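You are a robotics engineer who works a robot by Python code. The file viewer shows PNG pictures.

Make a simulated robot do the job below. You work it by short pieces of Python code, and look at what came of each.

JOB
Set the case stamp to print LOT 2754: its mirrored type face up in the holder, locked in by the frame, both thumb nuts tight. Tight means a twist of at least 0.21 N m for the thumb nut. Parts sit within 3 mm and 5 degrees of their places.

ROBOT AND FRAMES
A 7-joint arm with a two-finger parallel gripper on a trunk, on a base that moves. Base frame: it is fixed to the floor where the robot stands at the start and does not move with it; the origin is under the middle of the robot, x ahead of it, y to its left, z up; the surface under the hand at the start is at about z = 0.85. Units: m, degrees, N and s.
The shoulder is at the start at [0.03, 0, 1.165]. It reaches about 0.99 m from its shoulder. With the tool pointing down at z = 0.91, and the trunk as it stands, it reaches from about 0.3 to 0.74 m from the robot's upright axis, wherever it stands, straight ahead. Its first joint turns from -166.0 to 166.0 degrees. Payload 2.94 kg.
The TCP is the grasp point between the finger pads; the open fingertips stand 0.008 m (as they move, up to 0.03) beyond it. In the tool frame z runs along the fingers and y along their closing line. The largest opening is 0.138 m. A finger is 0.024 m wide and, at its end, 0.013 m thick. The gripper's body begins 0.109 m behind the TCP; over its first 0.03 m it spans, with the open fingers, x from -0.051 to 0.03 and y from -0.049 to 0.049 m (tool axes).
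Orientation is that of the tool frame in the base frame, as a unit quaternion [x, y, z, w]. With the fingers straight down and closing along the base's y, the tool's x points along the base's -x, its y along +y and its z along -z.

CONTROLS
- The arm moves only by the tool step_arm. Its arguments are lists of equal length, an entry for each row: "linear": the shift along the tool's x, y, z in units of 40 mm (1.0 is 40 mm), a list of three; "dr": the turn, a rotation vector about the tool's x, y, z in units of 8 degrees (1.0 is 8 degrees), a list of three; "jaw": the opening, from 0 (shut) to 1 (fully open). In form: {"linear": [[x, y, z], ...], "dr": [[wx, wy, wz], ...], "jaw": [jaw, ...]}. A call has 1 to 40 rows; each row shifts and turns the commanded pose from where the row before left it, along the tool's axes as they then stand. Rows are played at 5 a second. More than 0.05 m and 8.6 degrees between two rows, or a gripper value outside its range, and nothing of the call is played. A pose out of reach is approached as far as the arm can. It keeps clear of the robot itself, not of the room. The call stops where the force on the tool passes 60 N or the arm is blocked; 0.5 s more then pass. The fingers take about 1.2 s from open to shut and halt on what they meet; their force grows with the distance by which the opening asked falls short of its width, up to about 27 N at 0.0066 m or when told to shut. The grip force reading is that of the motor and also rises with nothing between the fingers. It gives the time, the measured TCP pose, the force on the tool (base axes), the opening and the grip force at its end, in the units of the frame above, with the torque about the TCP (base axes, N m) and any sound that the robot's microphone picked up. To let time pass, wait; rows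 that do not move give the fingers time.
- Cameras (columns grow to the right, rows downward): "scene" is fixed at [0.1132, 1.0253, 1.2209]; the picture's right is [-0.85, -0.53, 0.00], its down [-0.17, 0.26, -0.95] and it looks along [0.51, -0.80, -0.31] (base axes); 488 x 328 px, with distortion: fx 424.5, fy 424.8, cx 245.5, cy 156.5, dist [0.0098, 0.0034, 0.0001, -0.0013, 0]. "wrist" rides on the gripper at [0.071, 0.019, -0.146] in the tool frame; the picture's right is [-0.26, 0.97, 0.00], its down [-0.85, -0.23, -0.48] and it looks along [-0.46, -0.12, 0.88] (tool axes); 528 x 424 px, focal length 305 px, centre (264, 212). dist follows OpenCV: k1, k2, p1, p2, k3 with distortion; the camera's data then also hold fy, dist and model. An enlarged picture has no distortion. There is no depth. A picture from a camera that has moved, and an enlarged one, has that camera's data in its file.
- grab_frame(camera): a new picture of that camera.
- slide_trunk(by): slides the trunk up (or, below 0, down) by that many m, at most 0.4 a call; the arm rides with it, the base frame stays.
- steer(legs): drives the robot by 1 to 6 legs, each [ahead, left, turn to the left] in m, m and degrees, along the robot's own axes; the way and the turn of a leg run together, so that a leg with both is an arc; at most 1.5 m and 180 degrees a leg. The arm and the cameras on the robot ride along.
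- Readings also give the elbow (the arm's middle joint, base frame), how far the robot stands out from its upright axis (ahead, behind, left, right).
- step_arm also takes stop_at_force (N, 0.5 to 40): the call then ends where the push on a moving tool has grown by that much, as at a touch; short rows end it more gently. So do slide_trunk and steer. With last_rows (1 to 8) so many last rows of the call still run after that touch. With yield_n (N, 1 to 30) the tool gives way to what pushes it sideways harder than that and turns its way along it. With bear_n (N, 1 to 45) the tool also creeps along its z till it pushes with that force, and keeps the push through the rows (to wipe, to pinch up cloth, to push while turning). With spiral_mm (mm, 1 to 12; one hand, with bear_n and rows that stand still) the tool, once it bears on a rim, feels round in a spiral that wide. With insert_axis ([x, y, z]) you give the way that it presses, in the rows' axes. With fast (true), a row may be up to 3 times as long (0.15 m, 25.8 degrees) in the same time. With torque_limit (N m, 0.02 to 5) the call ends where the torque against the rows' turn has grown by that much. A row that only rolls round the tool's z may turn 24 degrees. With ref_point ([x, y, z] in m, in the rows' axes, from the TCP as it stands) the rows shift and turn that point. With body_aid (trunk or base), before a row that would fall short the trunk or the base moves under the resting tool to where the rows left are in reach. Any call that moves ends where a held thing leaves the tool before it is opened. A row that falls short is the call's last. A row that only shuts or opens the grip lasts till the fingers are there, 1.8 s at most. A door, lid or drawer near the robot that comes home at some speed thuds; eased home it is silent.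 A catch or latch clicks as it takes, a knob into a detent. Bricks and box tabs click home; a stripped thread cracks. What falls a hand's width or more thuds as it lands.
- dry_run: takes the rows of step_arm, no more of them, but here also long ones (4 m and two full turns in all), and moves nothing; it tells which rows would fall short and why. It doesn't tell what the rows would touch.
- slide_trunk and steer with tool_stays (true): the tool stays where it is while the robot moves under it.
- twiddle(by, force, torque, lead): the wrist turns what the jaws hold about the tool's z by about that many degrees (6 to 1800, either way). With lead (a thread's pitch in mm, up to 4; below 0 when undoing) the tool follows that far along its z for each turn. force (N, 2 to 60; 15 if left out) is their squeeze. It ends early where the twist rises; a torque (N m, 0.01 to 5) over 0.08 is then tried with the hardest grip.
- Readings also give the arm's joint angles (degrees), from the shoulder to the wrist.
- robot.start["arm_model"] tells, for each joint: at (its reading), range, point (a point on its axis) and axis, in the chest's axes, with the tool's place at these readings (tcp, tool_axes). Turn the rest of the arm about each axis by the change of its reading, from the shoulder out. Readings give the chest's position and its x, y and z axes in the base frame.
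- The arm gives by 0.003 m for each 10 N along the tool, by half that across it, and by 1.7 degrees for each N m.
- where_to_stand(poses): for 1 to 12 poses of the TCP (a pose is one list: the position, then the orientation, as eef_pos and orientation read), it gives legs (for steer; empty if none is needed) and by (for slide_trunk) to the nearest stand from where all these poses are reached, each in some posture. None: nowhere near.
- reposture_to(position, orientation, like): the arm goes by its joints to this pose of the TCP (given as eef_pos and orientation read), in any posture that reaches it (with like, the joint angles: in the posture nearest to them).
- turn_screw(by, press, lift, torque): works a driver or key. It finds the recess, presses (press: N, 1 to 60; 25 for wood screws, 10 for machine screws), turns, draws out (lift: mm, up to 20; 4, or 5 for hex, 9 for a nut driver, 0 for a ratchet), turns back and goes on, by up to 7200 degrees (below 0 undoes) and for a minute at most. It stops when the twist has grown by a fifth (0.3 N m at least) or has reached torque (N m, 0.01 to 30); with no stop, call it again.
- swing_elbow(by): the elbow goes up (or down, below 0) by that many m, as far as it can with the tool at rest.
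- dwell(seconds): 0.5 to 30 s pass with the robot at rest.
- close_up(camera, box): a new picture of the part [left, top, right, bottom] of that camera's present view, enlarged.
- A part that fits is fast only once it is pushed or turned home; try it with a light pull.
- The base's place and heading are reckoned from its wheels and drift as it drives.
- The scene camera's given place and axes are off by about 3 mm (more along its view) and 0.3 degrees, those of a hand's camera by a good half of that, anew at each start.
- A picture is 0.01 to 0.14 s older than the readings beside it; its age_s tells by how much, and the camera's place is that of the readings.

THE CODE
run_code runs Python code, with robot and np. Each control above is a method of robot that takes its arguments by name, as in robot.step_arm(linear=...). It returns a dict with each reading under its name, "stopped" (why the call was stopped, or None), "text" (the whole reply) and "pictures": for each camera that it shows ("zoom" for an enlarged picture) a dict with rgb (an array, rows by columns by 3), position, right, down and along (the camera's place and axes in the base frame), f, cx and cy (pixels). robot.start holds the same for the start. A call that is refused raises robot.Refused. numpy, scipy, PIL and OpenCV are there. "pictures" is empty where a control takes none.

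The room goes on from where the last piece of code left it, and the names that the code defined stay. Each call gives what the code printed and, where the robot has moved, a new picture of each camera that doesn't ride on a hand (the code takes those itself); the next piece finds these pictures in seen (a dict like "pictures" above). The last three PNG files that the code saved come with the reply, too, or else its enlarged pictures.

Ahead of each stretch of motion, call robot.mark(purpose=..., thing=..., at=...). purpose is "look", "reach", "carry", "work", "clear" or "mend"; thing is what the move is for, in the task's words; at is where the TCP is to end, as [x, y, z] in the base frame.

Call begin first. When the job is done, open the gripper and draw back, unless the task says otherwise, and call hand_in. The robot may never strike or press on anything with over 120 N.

Request:
begin()

```text
The code runs in /workdir/runs/start0.
t: 0.0
eef_pos: [0.4218, -0.0956, 1.1891]
orientation: [0.001, 1.0, 0.001, 0.0]
ft_force: [-0.2, 0.1, 0.4]
ft_torque: [-0.03, 0.0, 0.0]
grip_width: 0.138
gripper_force: 0.1
joint angles: [-29.7, 5.1, -46.3, 101.9, 3.8, 74.6, -17.5]
elbow: [0.0942, 0.0071, 1.5216]
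trunk travel left (down, up): [-0.385, 0.069]
robot x, y, heading: [0.0006, -0.0004, 0.1]
stands out: [0.473, 0.283, 0.284, 0.283]
chest position: [0.001, 0.0004, 1.1633]
chest axes: [[1.0, 0.0, 0.0], [0.0, 1.0, 0.0], [0.0, 0.0, 1.0]]
at 0 s; pictures: scene
```

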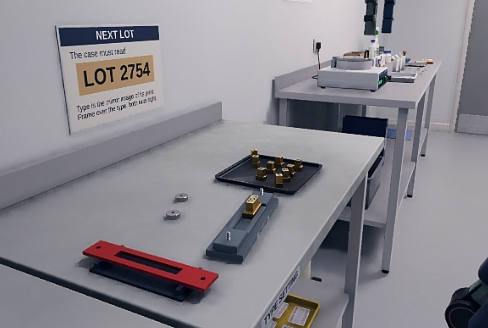

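```python
from PIL import Image
import json
print({k:v for k,v in robot.start.items() if k not in('pictures',)})
def save(p,name,scale=1):
    im=Image.fromarray(np.asarray(p['rgb']).astype(np.uint8))
    if scale!=1: im=im.resize((int(im.width*scale),int(im.height*scale)),Image.LANCZOS)
    im.save(name)
r=robot.grab_frame(camera='wrist'); w0=r['pictures']['wrist']; save(w0,'w0.png',2)
print({k:v for k,v in w0.items() if k!='rgb'})
r=robot.close_up(camera='scene',box=[200,135,340,205]); z1=r['pictures']['zoom']; save(z1,'z1.png')
print({k:v for k,v in z1.items() if k!='rgb'}, z1['rgb'].shape)
r=robot.close_up(camera='scene',box=[150,180,300,280]); z2=r['pictures']['zoom']; save(z2,'z2.png')
```

```text
{'stopped': None, 'text': 't: 0.0\neef_pos: [0.4218, -0.0956, 1.1891]\norientation: [0.001, 1.0, 0.001, 0.0]\nft_force: [-0.2, 0.1, 0.4]\nft_torque: [-0.03, 0.0, 0.0]\ngrip_width: 0.138\ngripper_force: 0.1\njoint angles: [-29.7, 5.1, -46.3, 101.9, 3.8, 74.6, -17.5]\nelbow: [0.0942, 0.0071, 1.5216]\ntrunk travel left (down, up): [-0.385, 0.069]\nrobot x, y, heading: [0.0006, -0.0004, 0.1]\nstands out: [0.473, 0.283, 0.284, 0.283]\nchest position: [0.001, 0.0004, 1.1633]\nchest axes: [[1.0, 0.0, 0.0], [0.0, 1.0, 0.0], [0.0, 0.0, 1.0]]', 't': 0.0, 'eef_pos': [0.4218, -0.0956, 1.1891], 'orientation': [0.001, 1.0, 0.001, 0.0], 'ft_force': [-0.2, 0.1, 0.4], 'ft_torque': [-0.03, 0.0, 0.0], 'grip_width': 0.138, 'gripper_force': 0.1, 'joint angles': [-29.7, 5.1, -46.3, 101.9, 3.8, 74.6, -17.5], 'elbow': [0.0942, 0.0071, 1.5216], 'trunk travel left (down, up)': [-0.385, 0.069], 'robot x, y, heading': [0.0006, -0.0004, 0.1], 'stands out': [0.473, 0.283, 0.284, 0.283], 'chest position': [0.001, 0.0004, 1.1633], 'chest axes': [[1.0, 0.0, 0.0], [0.0, 1.0, 0.0], [0.0, 0.0, 1.0]], 'arm_model':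 {'at': [-29.68, 5.09, -46.28, 101.9, 3.81, 74.59, -17.5], 'range': [[-164.0, 164.0], [-84.0, 118.0], [-147.0, 147.0], [2.0, 147.0], [-164.0, 164.0], [-115.0, 115.0], [-172.0, 172.0]], 'point': [[0.03, 0.0, -0.14], [0.03, 0.0, 0.0], [0.0383, 0.0047, 0.1076], [0.0904, 0.006, 0.3565], [0.2028, -0.027, 0.3597], [0.4216, -0.096, 0.2965], [0.4216, -0.096, 0.2265]], 'axis': [[0.0, 0.0, -1.0], [-0.4952, 0.8688, 0.0], [0.0771, 0.0439, 0.9961], [0.2832, 0.9569, -0.0641], [0.9195, -0.2899, -0.2654], [0.3007, 0.9537, 0.0], [0.0003, -0.0001, -1.0]], 'slides': [False, False, False, False, False, False, False], 'tcp': [0.4217, -0.096, 0.0245], 'tool_axes': [[-1.0, 0.0, -0.0003], [0.0, 1.0, -0.0001], [0.0003, -0.0001, -1.0]]}}
{'position': array([ 0.3523, -0.0782,  1.3338]), 'right': array([ 2.604e-01,  9.655e-01, -4.000e-04]), 'down': array([ 0.8486, -0.2287,  0.477 ]), 'along': array([ 0.4605, -0.1246, -0.8789]), 'f': 305.0, 'cx': 264.0, 'cy': 212.0, 'age_s': 0.079}
{'position': array([0.1132, 1.0253, 1.2209]), 'right': array([-0.8458, -0.5335,  0.    ]), 'down': array([-0.1651,  0.2617, -0.9509]), 'along': array([ 0.5073, -0.8043, -0.3095]), 'f': 1479.7, 'cx': 158.3, 'cy': 116.5, 'age_s': 0.098} (327, 488, 3)
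at 0 s; pictures: w0.png, z1.png, z2.png
```

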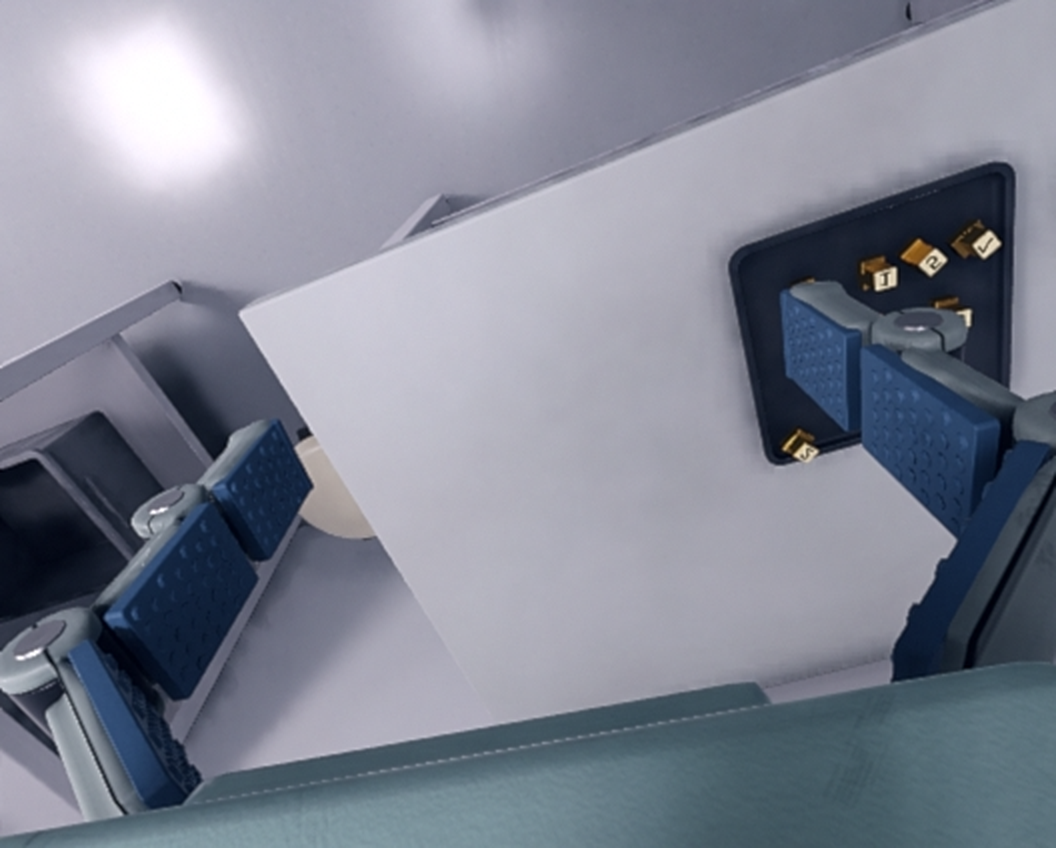

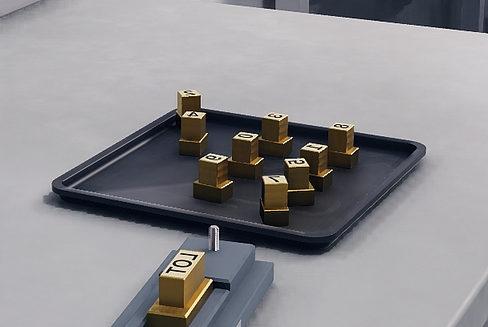

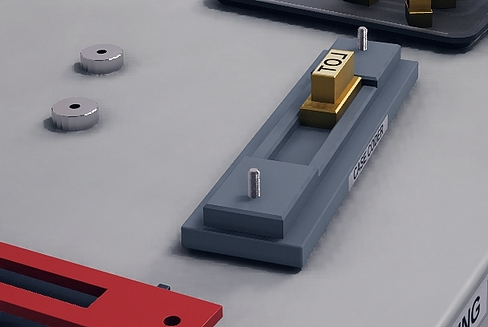

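```python
def cu(cam,box,name,scale=2):
    r=robot.close_up(camera=cam,box=box); p=r['pictures']['zoom']; save(p,name,scale); return p
z3=cu('scene',[235,142,316,196],'z3.png')
z4=cu('scene',[70,225,230,325],'z4.png')
z5=cu('scene',[50,15,175,140],'z5.png')
```

```text
at 0 s; pictures: z3.png, z4.png, z5.png
```

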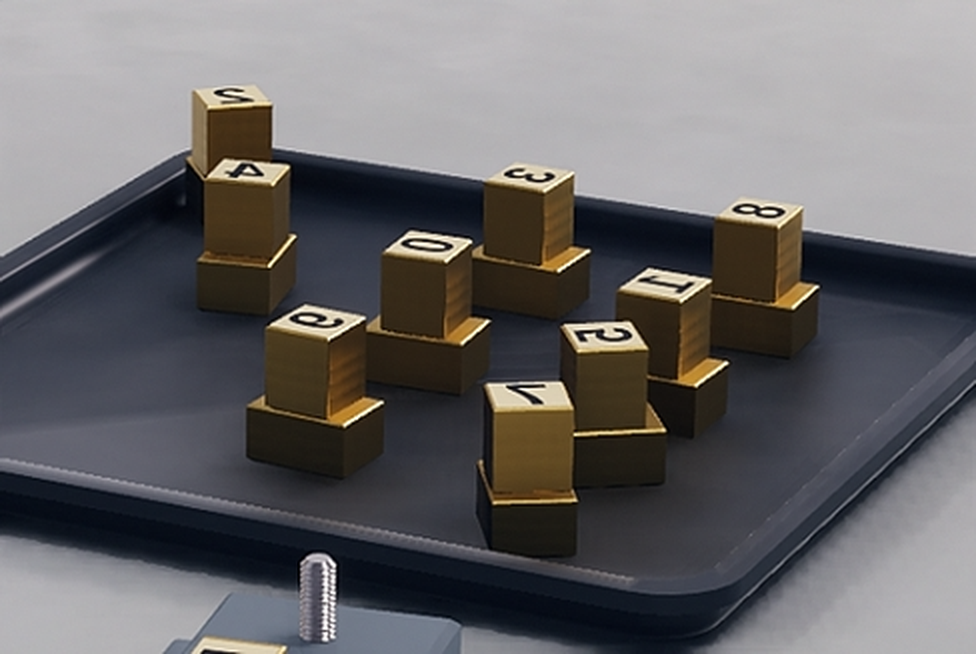

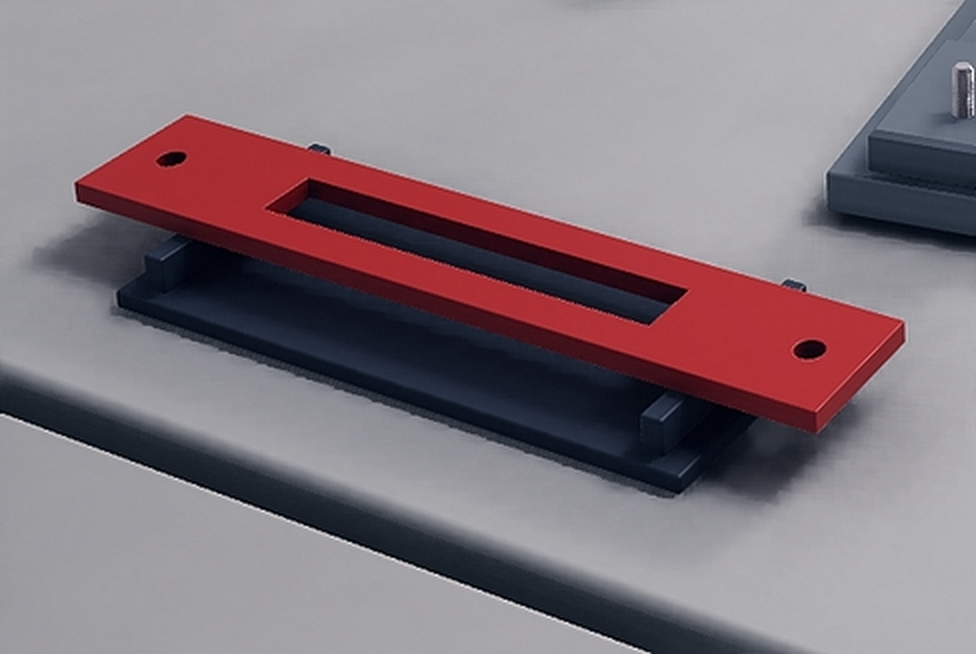

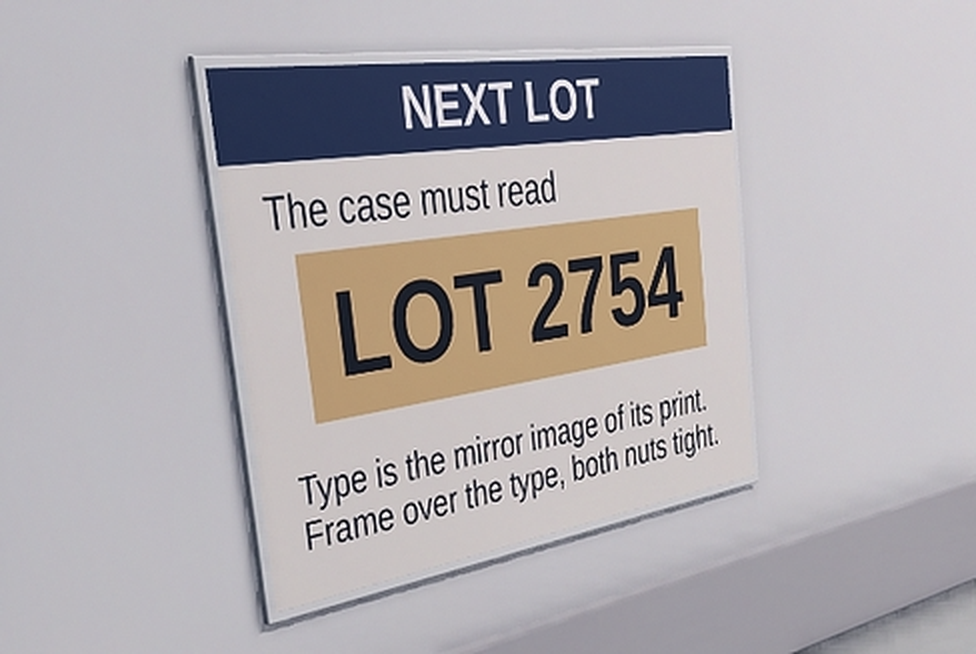

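```python
z6=cu('scene',[215,180,296,234],'z6.png')
z7=cu('scene',[195,215,276,269],'z7.png')
z8=cu('scene',[140,180,221,234],'z8.png')
for z in (z3,z4,z6,z7,z8): print(z['f'],z['cx'],z['cy'],z['rgb'].shape)
```

```text
2556.7 63.0 88.6 (327, 488, 3)
1299.4 534.9 -197.9 (327, 488, 3)
2556.7 183.6 -140.2 (327, 488, 3)
2559.4 304.0 -351.1 (327, 488, 3)
2562.1 635.7 -140.8 (327, 488, 3)
at 0 s; pictures: z6.png, z7.png, z8.png
```

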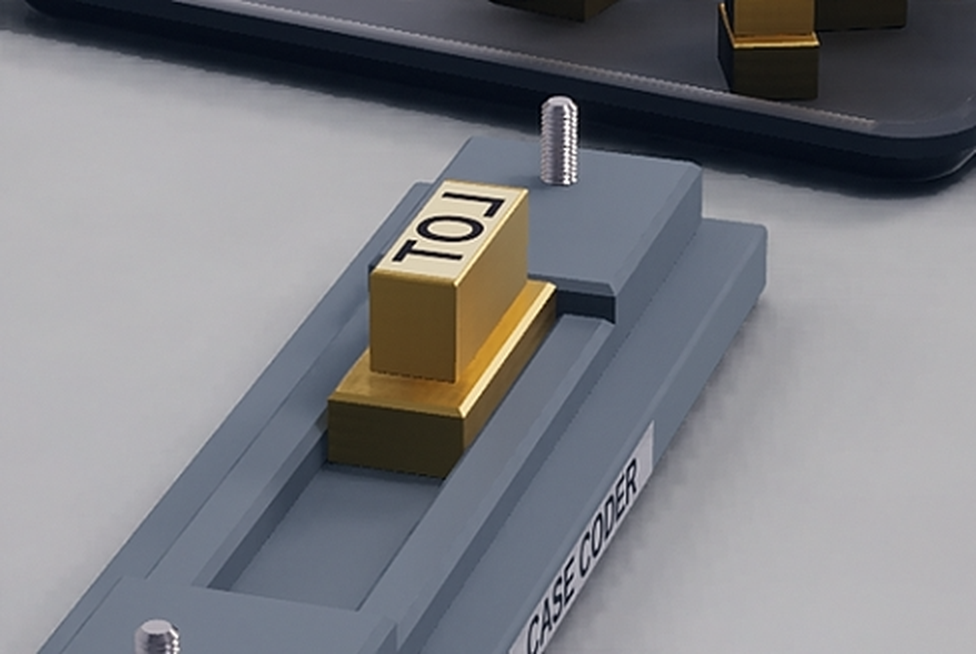

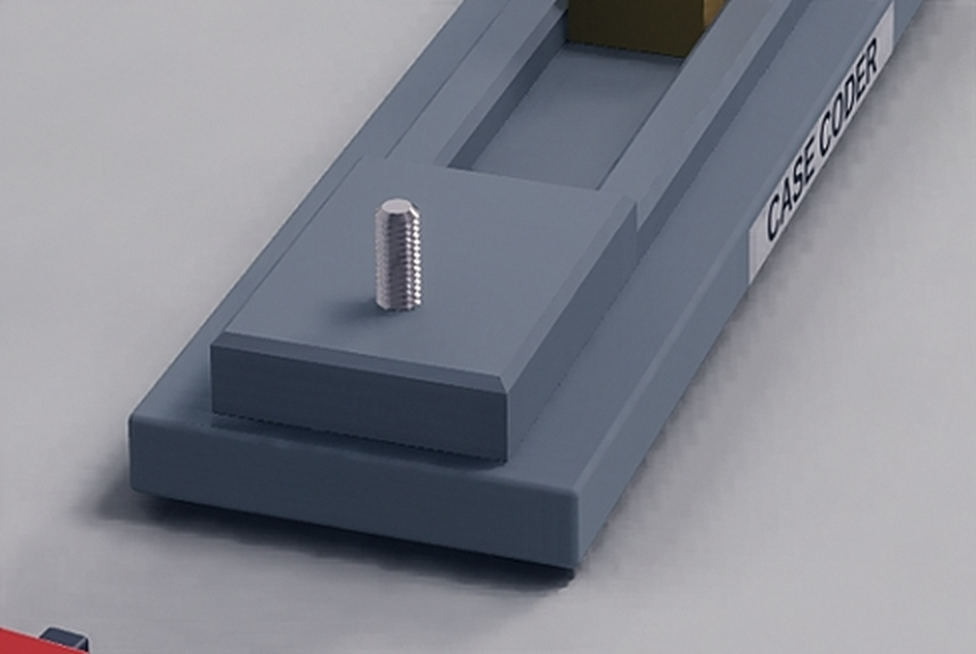

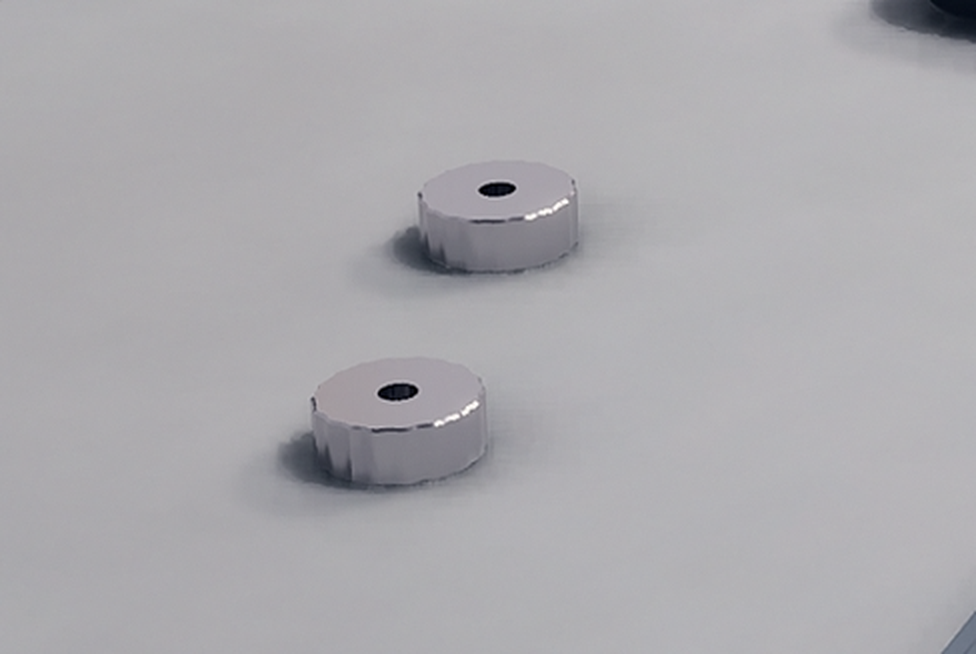

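```python
np.set_printoptions(precision=4,suppress=True)
def ray(p,u,v,s=1):
    # u,v in picture saved with scale s
    u=(u+0.5)/s-0.5; v=(v+0.5)/s-0.5
    d=np.array(p['along'])+np.array(p['right'])*(u-p['cx'])/p['f']+np.array(p['down'])*(v-p['cy'])/p.get('fy',p['f'])
    return np.array(p['position'],float),d/np.linalg.norm(d)
def onz(p,u,v,z,s=2):
    o,d=ray(p,u,v,s); return o+d*(z-o[2])/d[2]
def proj(p,X,s=1):
    d=np.asarray(X)-np.array(p['position']); zz=d@np.array(p['along'])
    u=p['cx']+p['f']*(d@np.array(p['right']))/zz; v=p['cy']+p.get('fy',p['f'])*(d@np.array(p['down']))/zz
    return np.stack([(u+0.5)*s-0.5,(v+0.5)*s-0.5],-1)
def tri(obs):
    A=np.zeros((3,3));b=np.zeros(3)
    rs=[ray(*o) for o in obs]
    for o,d in rs:
        M=np.eye(3)-np.outer(d,d);A+=M;b+=M@o
    X=np.linalg.solve(A,b)
    return X,[round(float(np.linalg.norm(np.cross(X-o,d)))*1000,2) for o,d in rs]
def height(p,base,u,v,s=2):
    o,d=ray(p,u,v,s); t=((base-o)[:2]@d[:2])/(d[:2]@d[:2]); return (o+t*d)[2]
print('7',tri([(z3,528,394,2),(w0,986,243,2)]))
print('5?',tri([(z3,604,335,2),(w0,932,262,2)]))
print('1',tri([(z3,664,283,2),(w0,885,277,2)]))
print('2?',tri([(z3,232,96,2),(w0,806,453,2)]))
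T=0.85
a=onz(z7,578,570,T); b=onz(z7,131,490,T); print('holder corners',a,b,np.linalg.norm(a-b),height(z7,a,578,492),height(z7,b,131,417))
a=onz(z4,680,492,T); b=onz(z4,118,305,T); print('rest',a,b)
for u,v,v2 in((498,272,222),(400,486,431)):
    a=onz(z8,u,v,T); print('nut front',a,height(z8,a,u,v2))
w1=cu('wrist',[410,95,520,183],'w1.png')
w2=cu('wrist',[360,180,460,260],'w2.png')
```

```text
7 (array([0.5318, 0.2176, 0.8822]), [1.1, 1.1])
5? (array([0.5354, 0.1801, 0.8823]), [0.6, 0.6])
1 (array([0.5384, 0.147 , 0.8824]), [1.12, 1.12])
2? (array([0.6793, 0.0824, 0.8819]), [0.63, 0.63])
holder corners [0.4335 0.525  0.85  ] [0.4959 0.5407 0.85  ] 0.06431455931507439 0.8617848125396794 0.8612601283292358
rest [0.4512 0.654  0.85  ] [0.6198 0.6724 0.85  ]
nut front [0.6687 0.3994 0.85  ] 0.8595080804389099
nut front [0.6275 0.4718 0.85  ] 0.859659006549228
at 0 s; pictures: w1.png, w2.png
```

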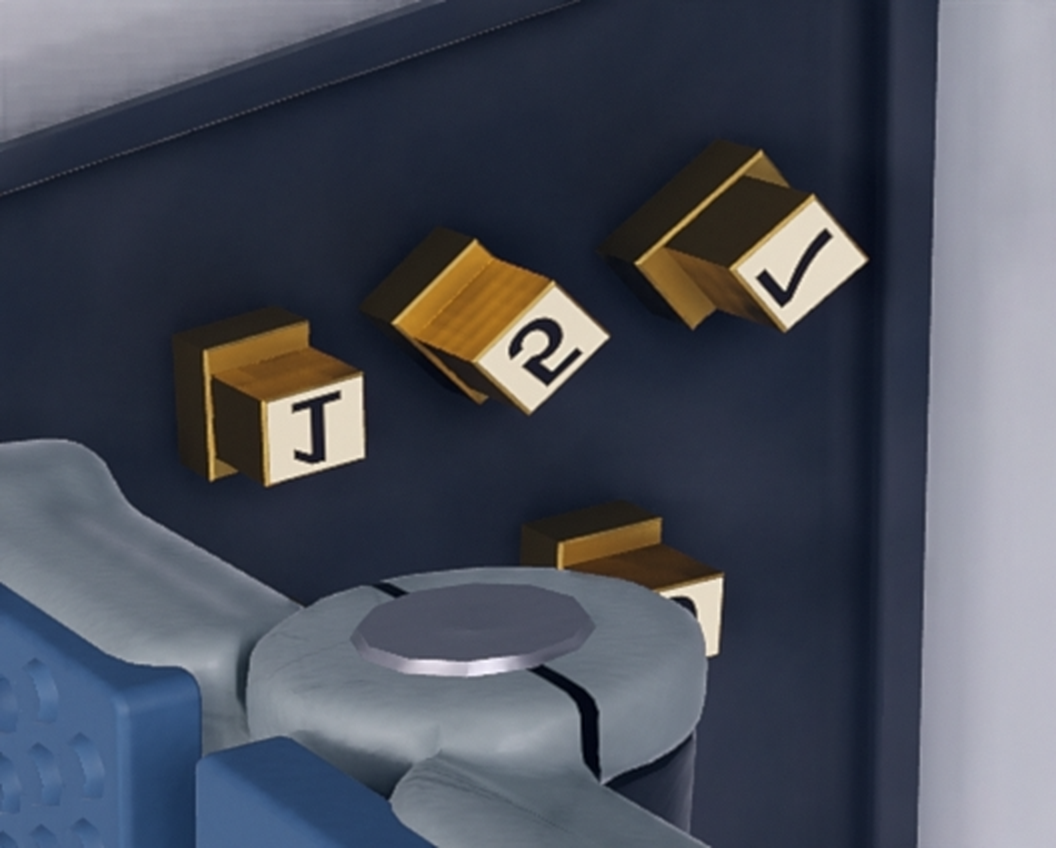

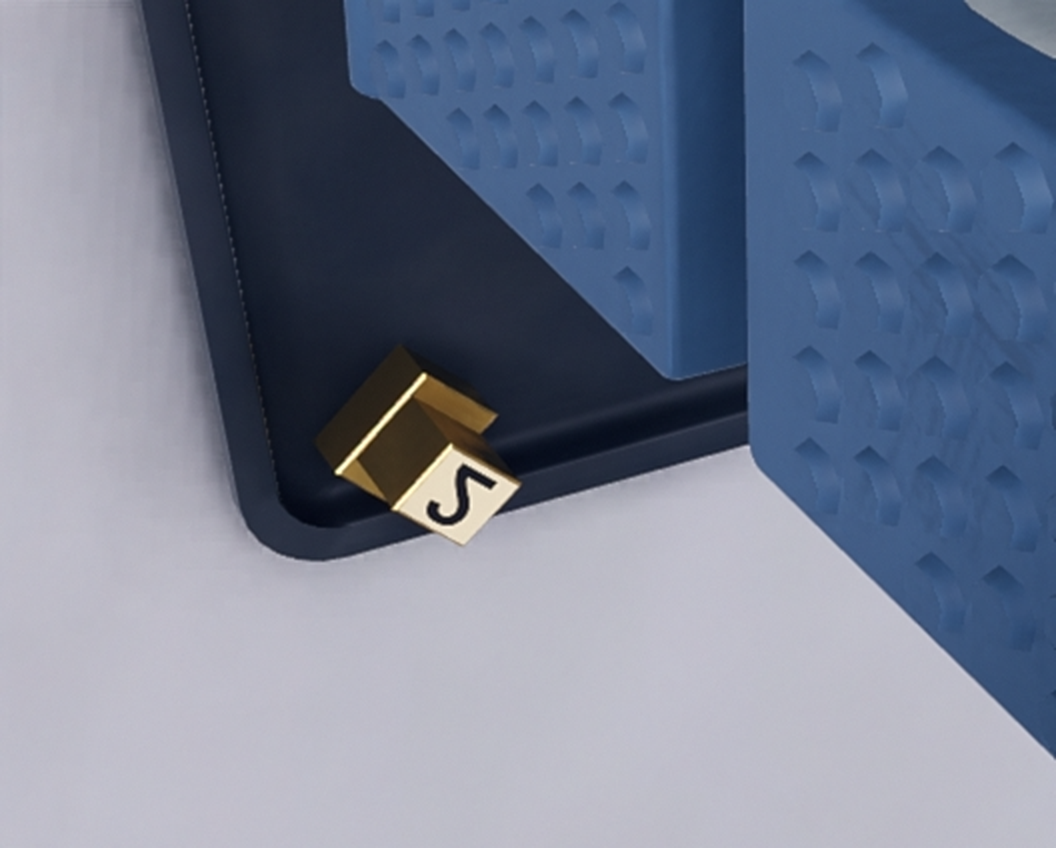

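```python
import cv2
from PIL import ImageDraw
def topview(p,c,z,half=0.05,res=0.0001,name=None,grid=0.01,hy=None):
    # picture up = +x, picture left = +y
    hy=hy or half
    n=int(round(2*half/res)); m=int(round(2*hy/res))
    xs=c[0]+half-(np.arange(n))*res; ys=c[1]+hy-(np.arange(m))*res
    X=np.stack([np.repeat(xs[:,None],m,1),np.repeat(ys[None,:],n,0),np.full((n,m),z)],-1)
    uv=proj(p,X).astype(np.float32)
    im=cv2.remap(np.asarray(p['rgb']).astype(np.uint8),uv[...,0],uv[...,1],cv2.INTER_CUBIC)
    I=Image.fromarray(im)
    if grid:
        d=ImageDraw.Draw(I)
        for x in np.arange(np.ceil(xs[-1]/grid),np.floor(xs[0]/grid)+1)*grid:
            r=(xs[0]-x)/res; d.line([(0,r),(12,r)],fill=(0,255,0)); d.text((14,r-5),'%.3f'%x,fill=(0,255,0))
        for y in np.arange(np.ceil(ys[-1]/grid),np.floor(ys[0]/grid)+1)*grid:
            r=(ys[0]-y)/res; d.line([(r,0),(r,12)],fill=(0,255,0)); d.text((r-12,14),'%.3f'%y,fill=(0,255,0))
    if name: I.save(name)
    return I
topview(z3,[0.605,0.15],0.882,0.1,0.0002,'t1.png',0.02)
sc=cu('scene',[0,0,488,328],'sc.png')
topview(sc,[0.6,0.3],0.85,0.35,0.001,'t2.png',0.05,hy=0.6)
zh=cu('scene',[180,180,310,267],'zh.png')
topview(zh,[0.5,0.41],0.892,0.08,0.0002,'t3.png',0.02,hy=0.1)
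topview(z3,[0.605,0.15],0.882,0.1,0.0002,'t1.png',0.02)
topview(sc,[0.6,0.3],0.85,0.35,0.001,'t2.png',0.05,hy=0.6)
```

```text
at 0 s; pictures: t3.png, t1.png, t2.png
```

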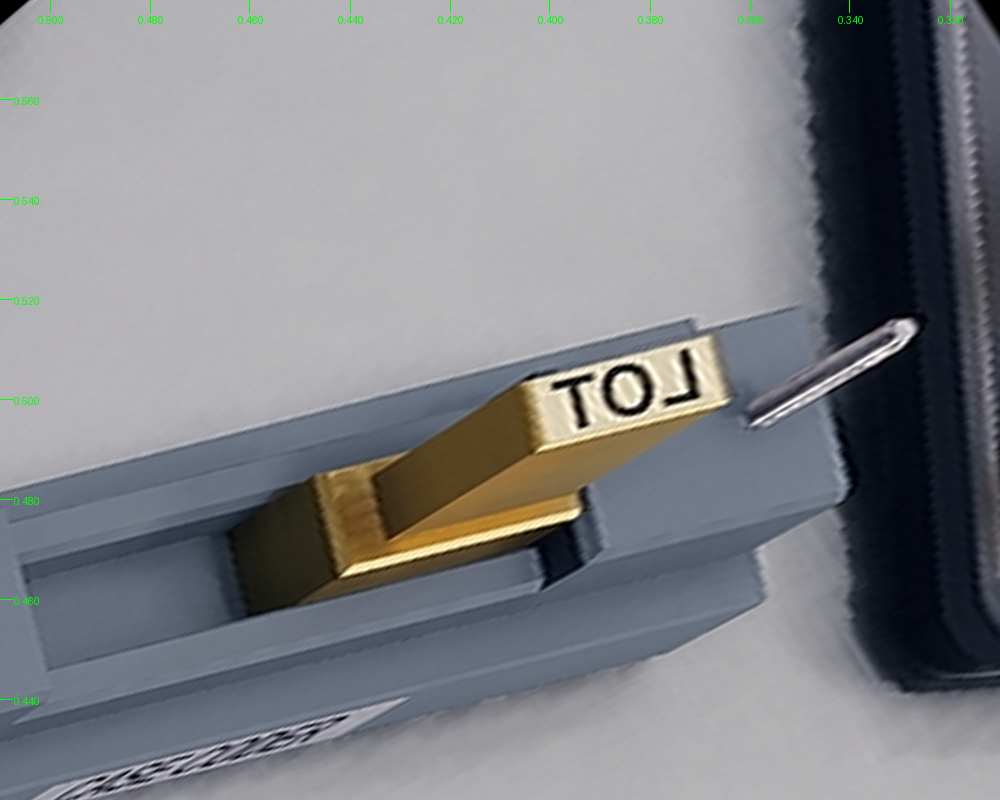

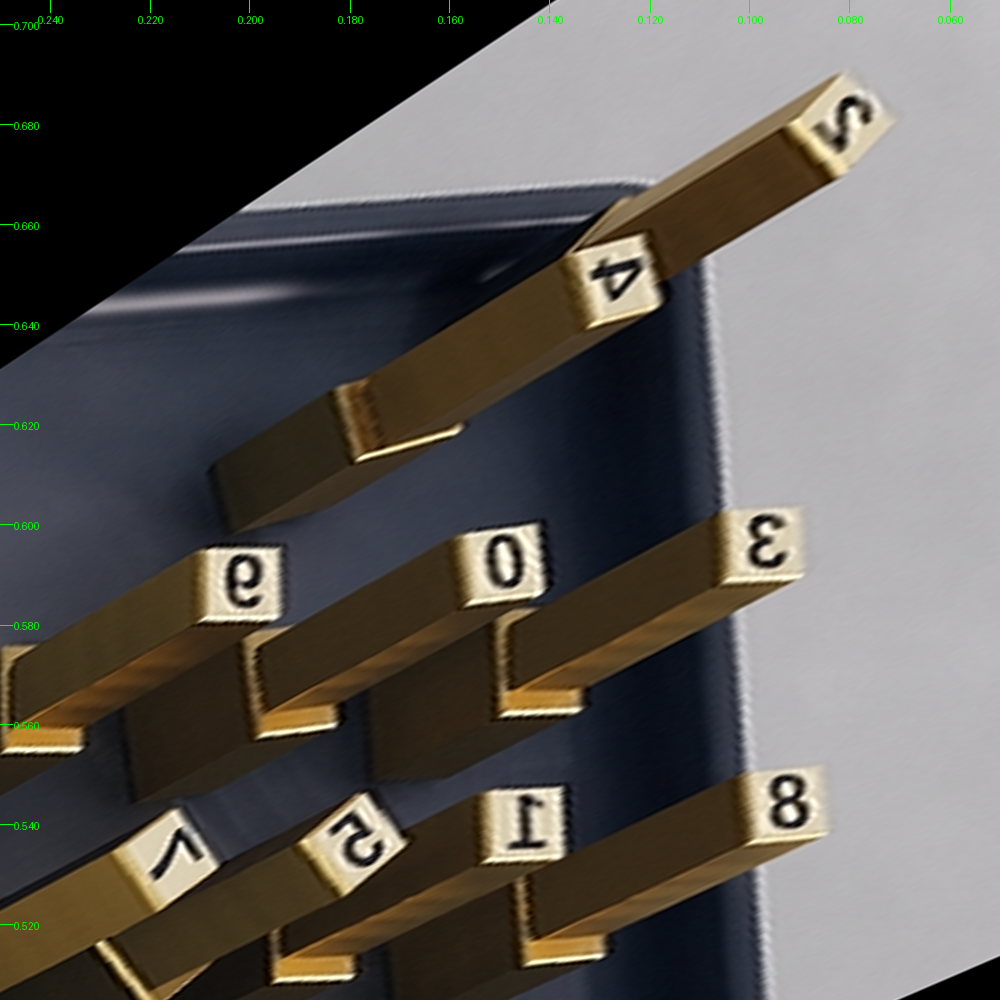

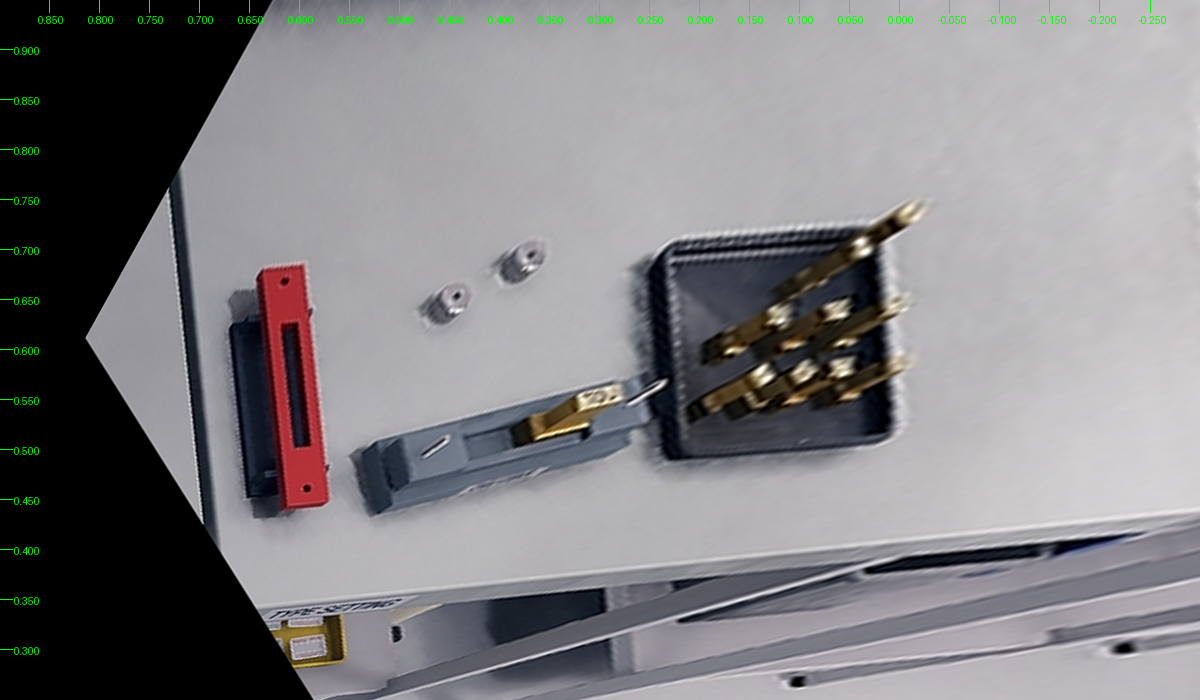

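```python
from scipy.spatial.transform import Rotation as Rot, Slerp
R0=Rot.from_matrix(np.diag([-1.,1,-1]))
def Ry(psi): return Rot.from_euler('z',psi,degrees=True)*R0
def pose(p,psi): return list(map(float,p))+list(map(float,Ry(psi).as_quat()))
poses=[pose([0.683,0.086,0.90],45),pose([0.683,0.086,0.97],45),pose([0.532,0.218,0.90],35),pose([0.535,0.18,0.9],125),pose([0.65,0.127,0.9],17),pose([0.49,0.42,0.91],104),pose([0.535,0.64,0.89],6),pose([0.535,0.64,0.97],6),pose([0.675,0.39,0.88],0),pose([0.47,0.5,0.91],0),pose([0.515,0.32,0.91],0)]
r=robot.where_to_stand(poses=poses); print(r['text'])
print([k for k in r])
zb=cu('scene',[240,170,488,328],'zb.png')
```

```text
legs: [[0.075, 0.3, 0.0]]
by: 0.0
['stopped', 'text', 'legs', 'by', 'pictures']
at 0 s; pictures: scene, zb.png
```

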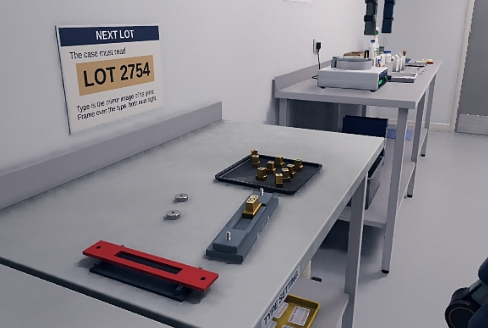

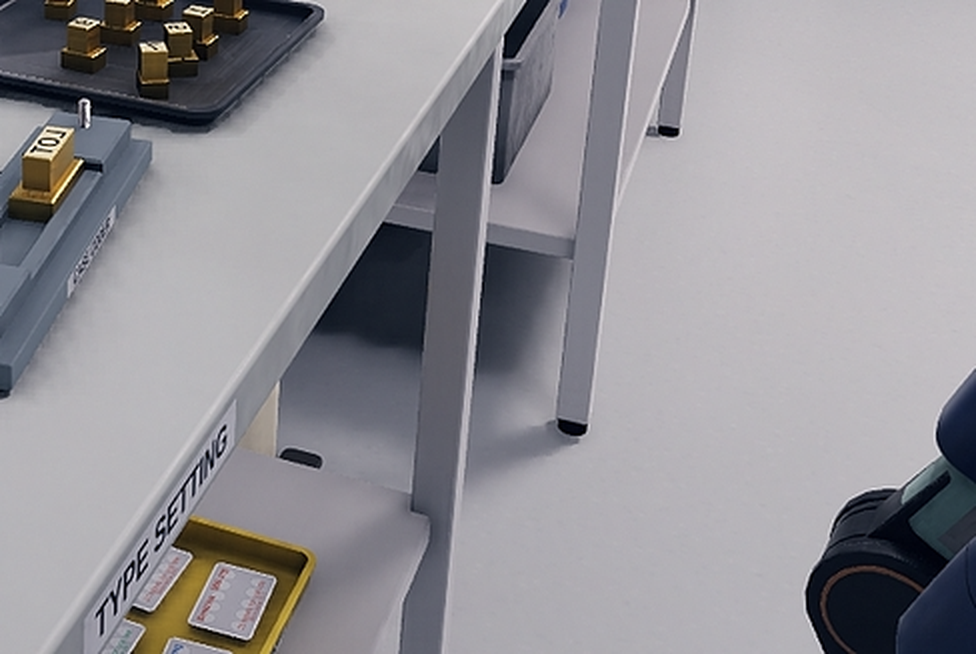

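```python
robot.mark(purpose='reach',thing='type 2 in the tray (stand in front of the holder)',at=[0.462,0.204,1.189])
S=robot.steer(legs=[[0.04,0.30,0]]); print(S['text'])
def wf(name=None,scale=2):
    p=robot.grab_frame(camera='wrist')['pictures']['wrist']
    if name: save(p,name,scale)
    return p
wA=wf('wA.png')
```

```text
t: 3.3
eef_pos: [0.4645, 0.2077, 1.1875]
orientation: [-0.004, 1.0, 0.0, 0.0]
ft_force: [-0.6, -0.1, -0.8]
ft_torque: [0.0, -0.03, 0.0]
grip_width: 0.138
gripper_force: 0.0
joint angles: [-29.7, 5.1, -46.3, 101.9, 3.8, 74.6, -17.5]
elbow: [0.1289, 0.3084, 1.5208]
trunk travel left (down, up): [-0.385, 0.069]
robot x, y, heading: [0.0439, 0.299, 0.4]
stands out: [0.472, 0.283, 0.284, 0.283]
chest position: [0.0426, 0.3006, 1.1648]
chest axes: [[1.0, 0.0069, 0.0002], [-0.0069, 1.0, 0.0001], [-0.0002, -0.0001, 1.0]]
at 3 s; pictures: scene, wA.png
```

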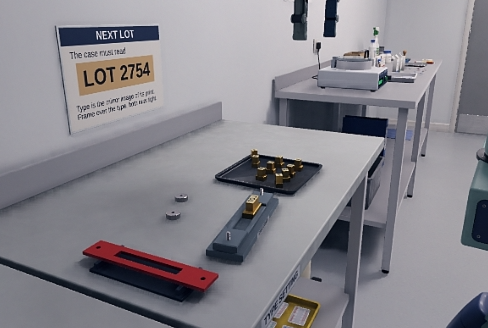

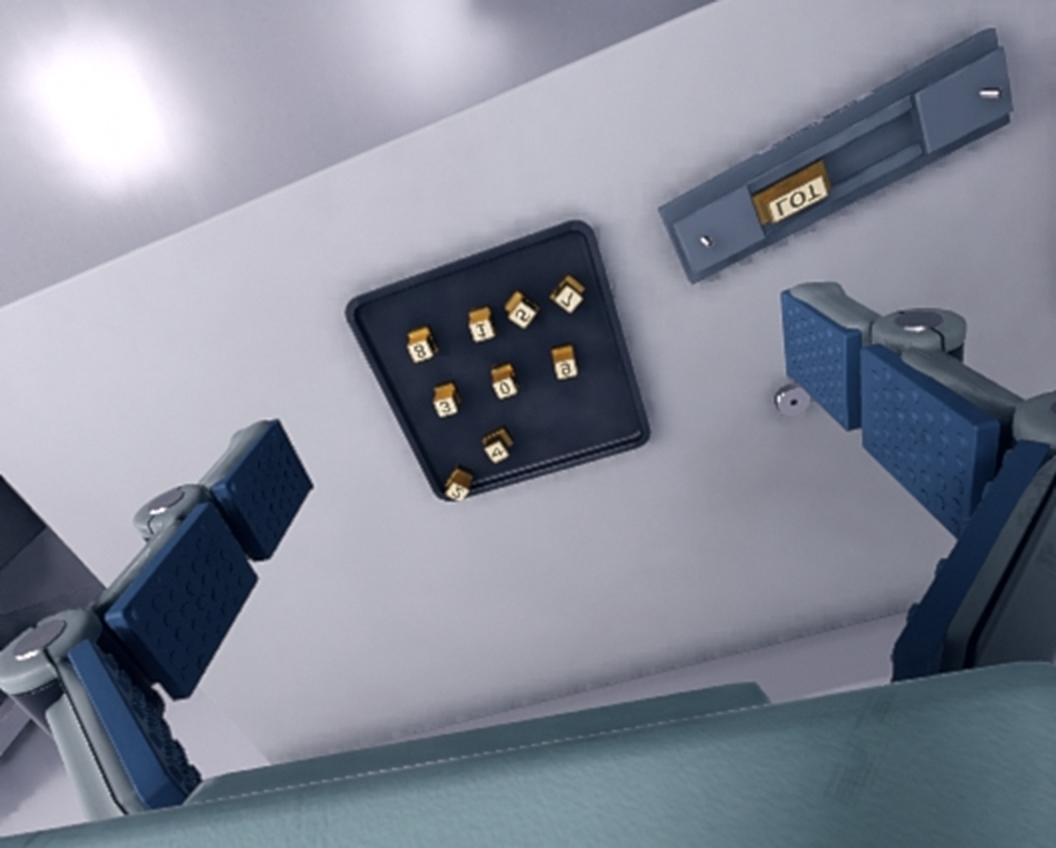

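```python
SA=S
a1=cu('wrist',[195,125,305,213],'a1.png')
a2=cu('wrist',[195,185,283,256],'a2.png')
a3=cu('wrist',[325,60,435,148],'a3.png')
```

```text
at 3 s; pictures: a1.png, a2.png, a3.png
```

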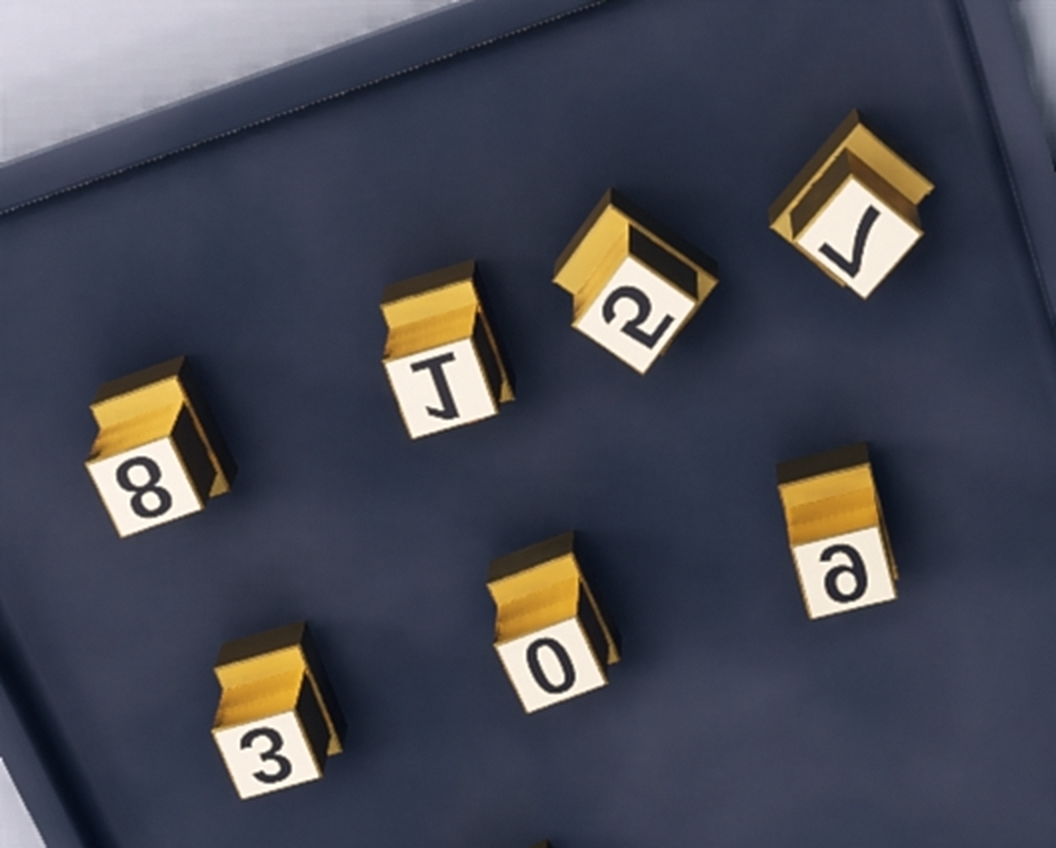

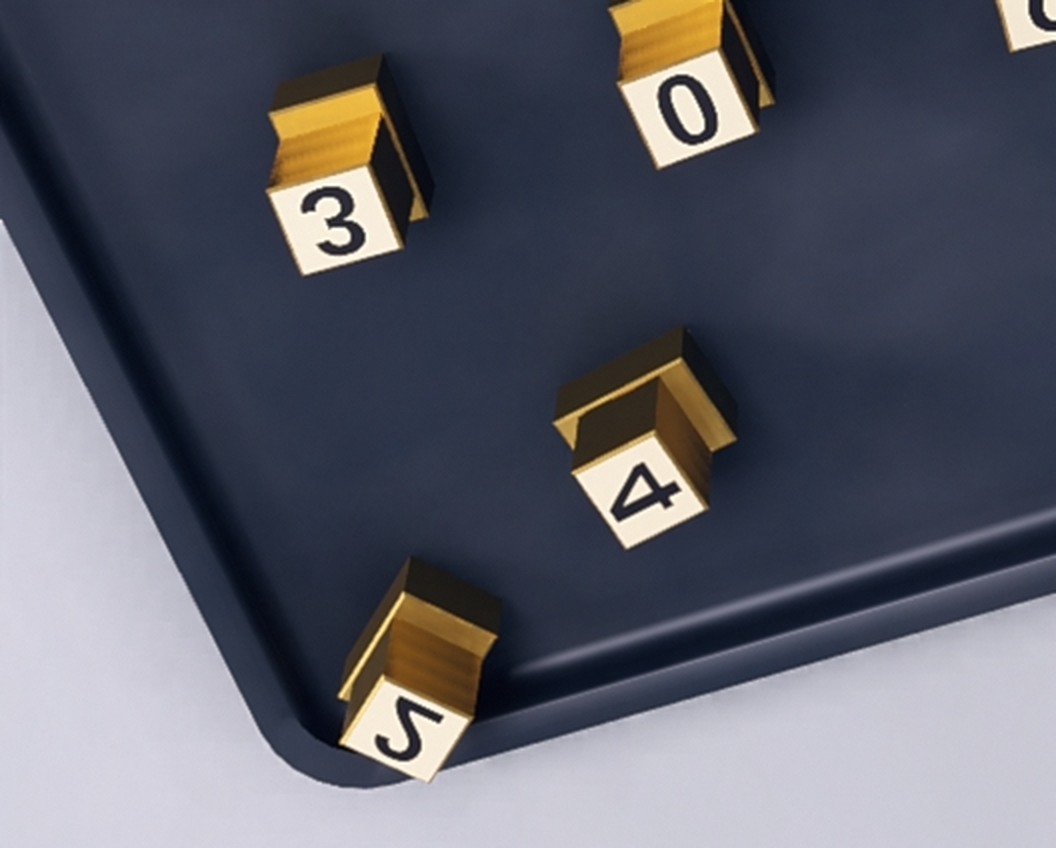

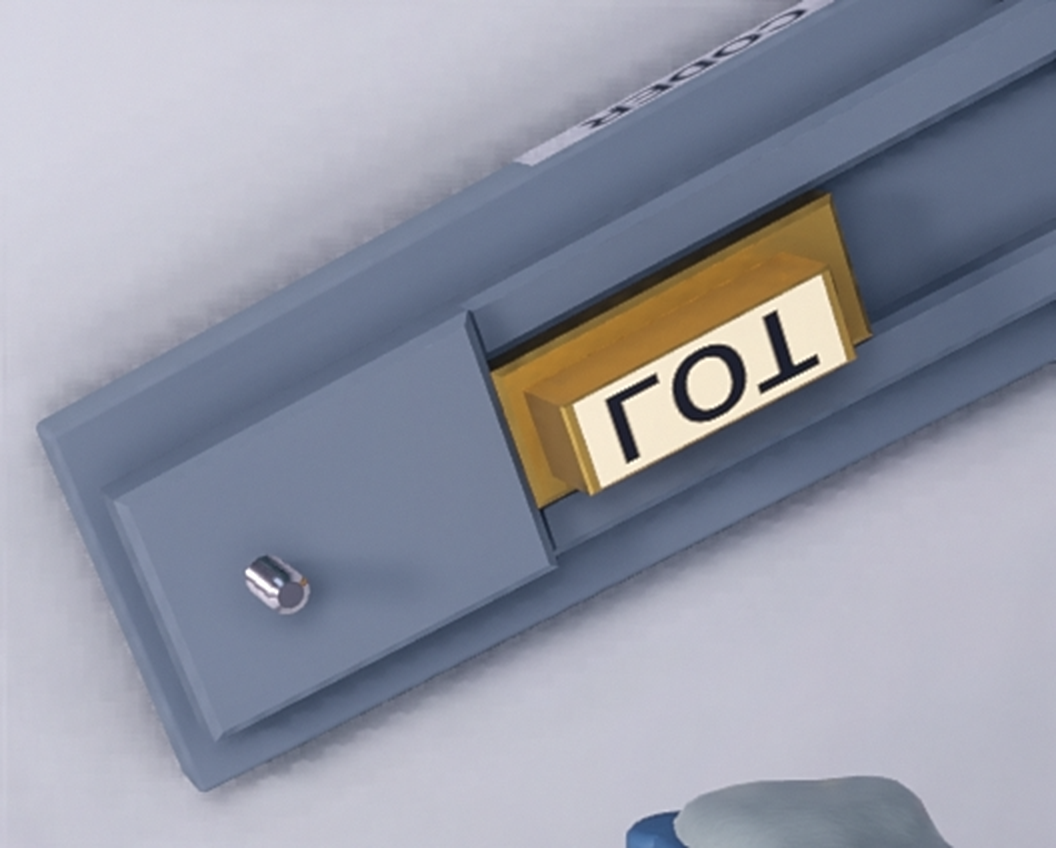

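```python
a4=cu('wrist',[400,10,520,106],'a4.png')
a5=cu('wrist',[370,135,480,223],'a5.png')
a6=cu('wrist',[70,200,180,288],'a6.png')
Rt=Rot.from_quat(SA['orientation'])
for p in (wA,a1,a4):
    print(p['position'],p['f'],p['cx'],p['cy'],Rt.inv().apply(p['position']-np.array(SA['eef_pos'])),Rt.inv().apply(p['right']),Rt.inv().apply(p['down']),Rt.inv().apply(p['along']))
```

```text
[0.3931 0.2249 1.3337] 305.0 264.0 212.0 [ 0.0713  0.0178 -0.1462] [-0.2635  0.9646 -0.0003] [-0.8479 -0.2317 -0.4769] [-0.4601 -0.1254  0.879 ]
[0.3931 0.2249 1.3337] 1464.1 331.2 418.4 [ 0.0713  0.0178 -0.1462] [-0.2635  0.9646 -0.0003] [-0.8479 -0.2317 -0.4769] [-0.4601 -0.1254  0.879 ]
[0.3931 0.2249 1.3337] 1342.1 -598.4 889.6 [ 0.0713  0.0178 -0.1462] [-0.2635  0.9646 -0.0003] [-0.8479 -0.2317 -0.4769] [-0.4601 -0.1254  0.879 ]
at 3 s; pictures: a4.png, a5.png, a6.png
```

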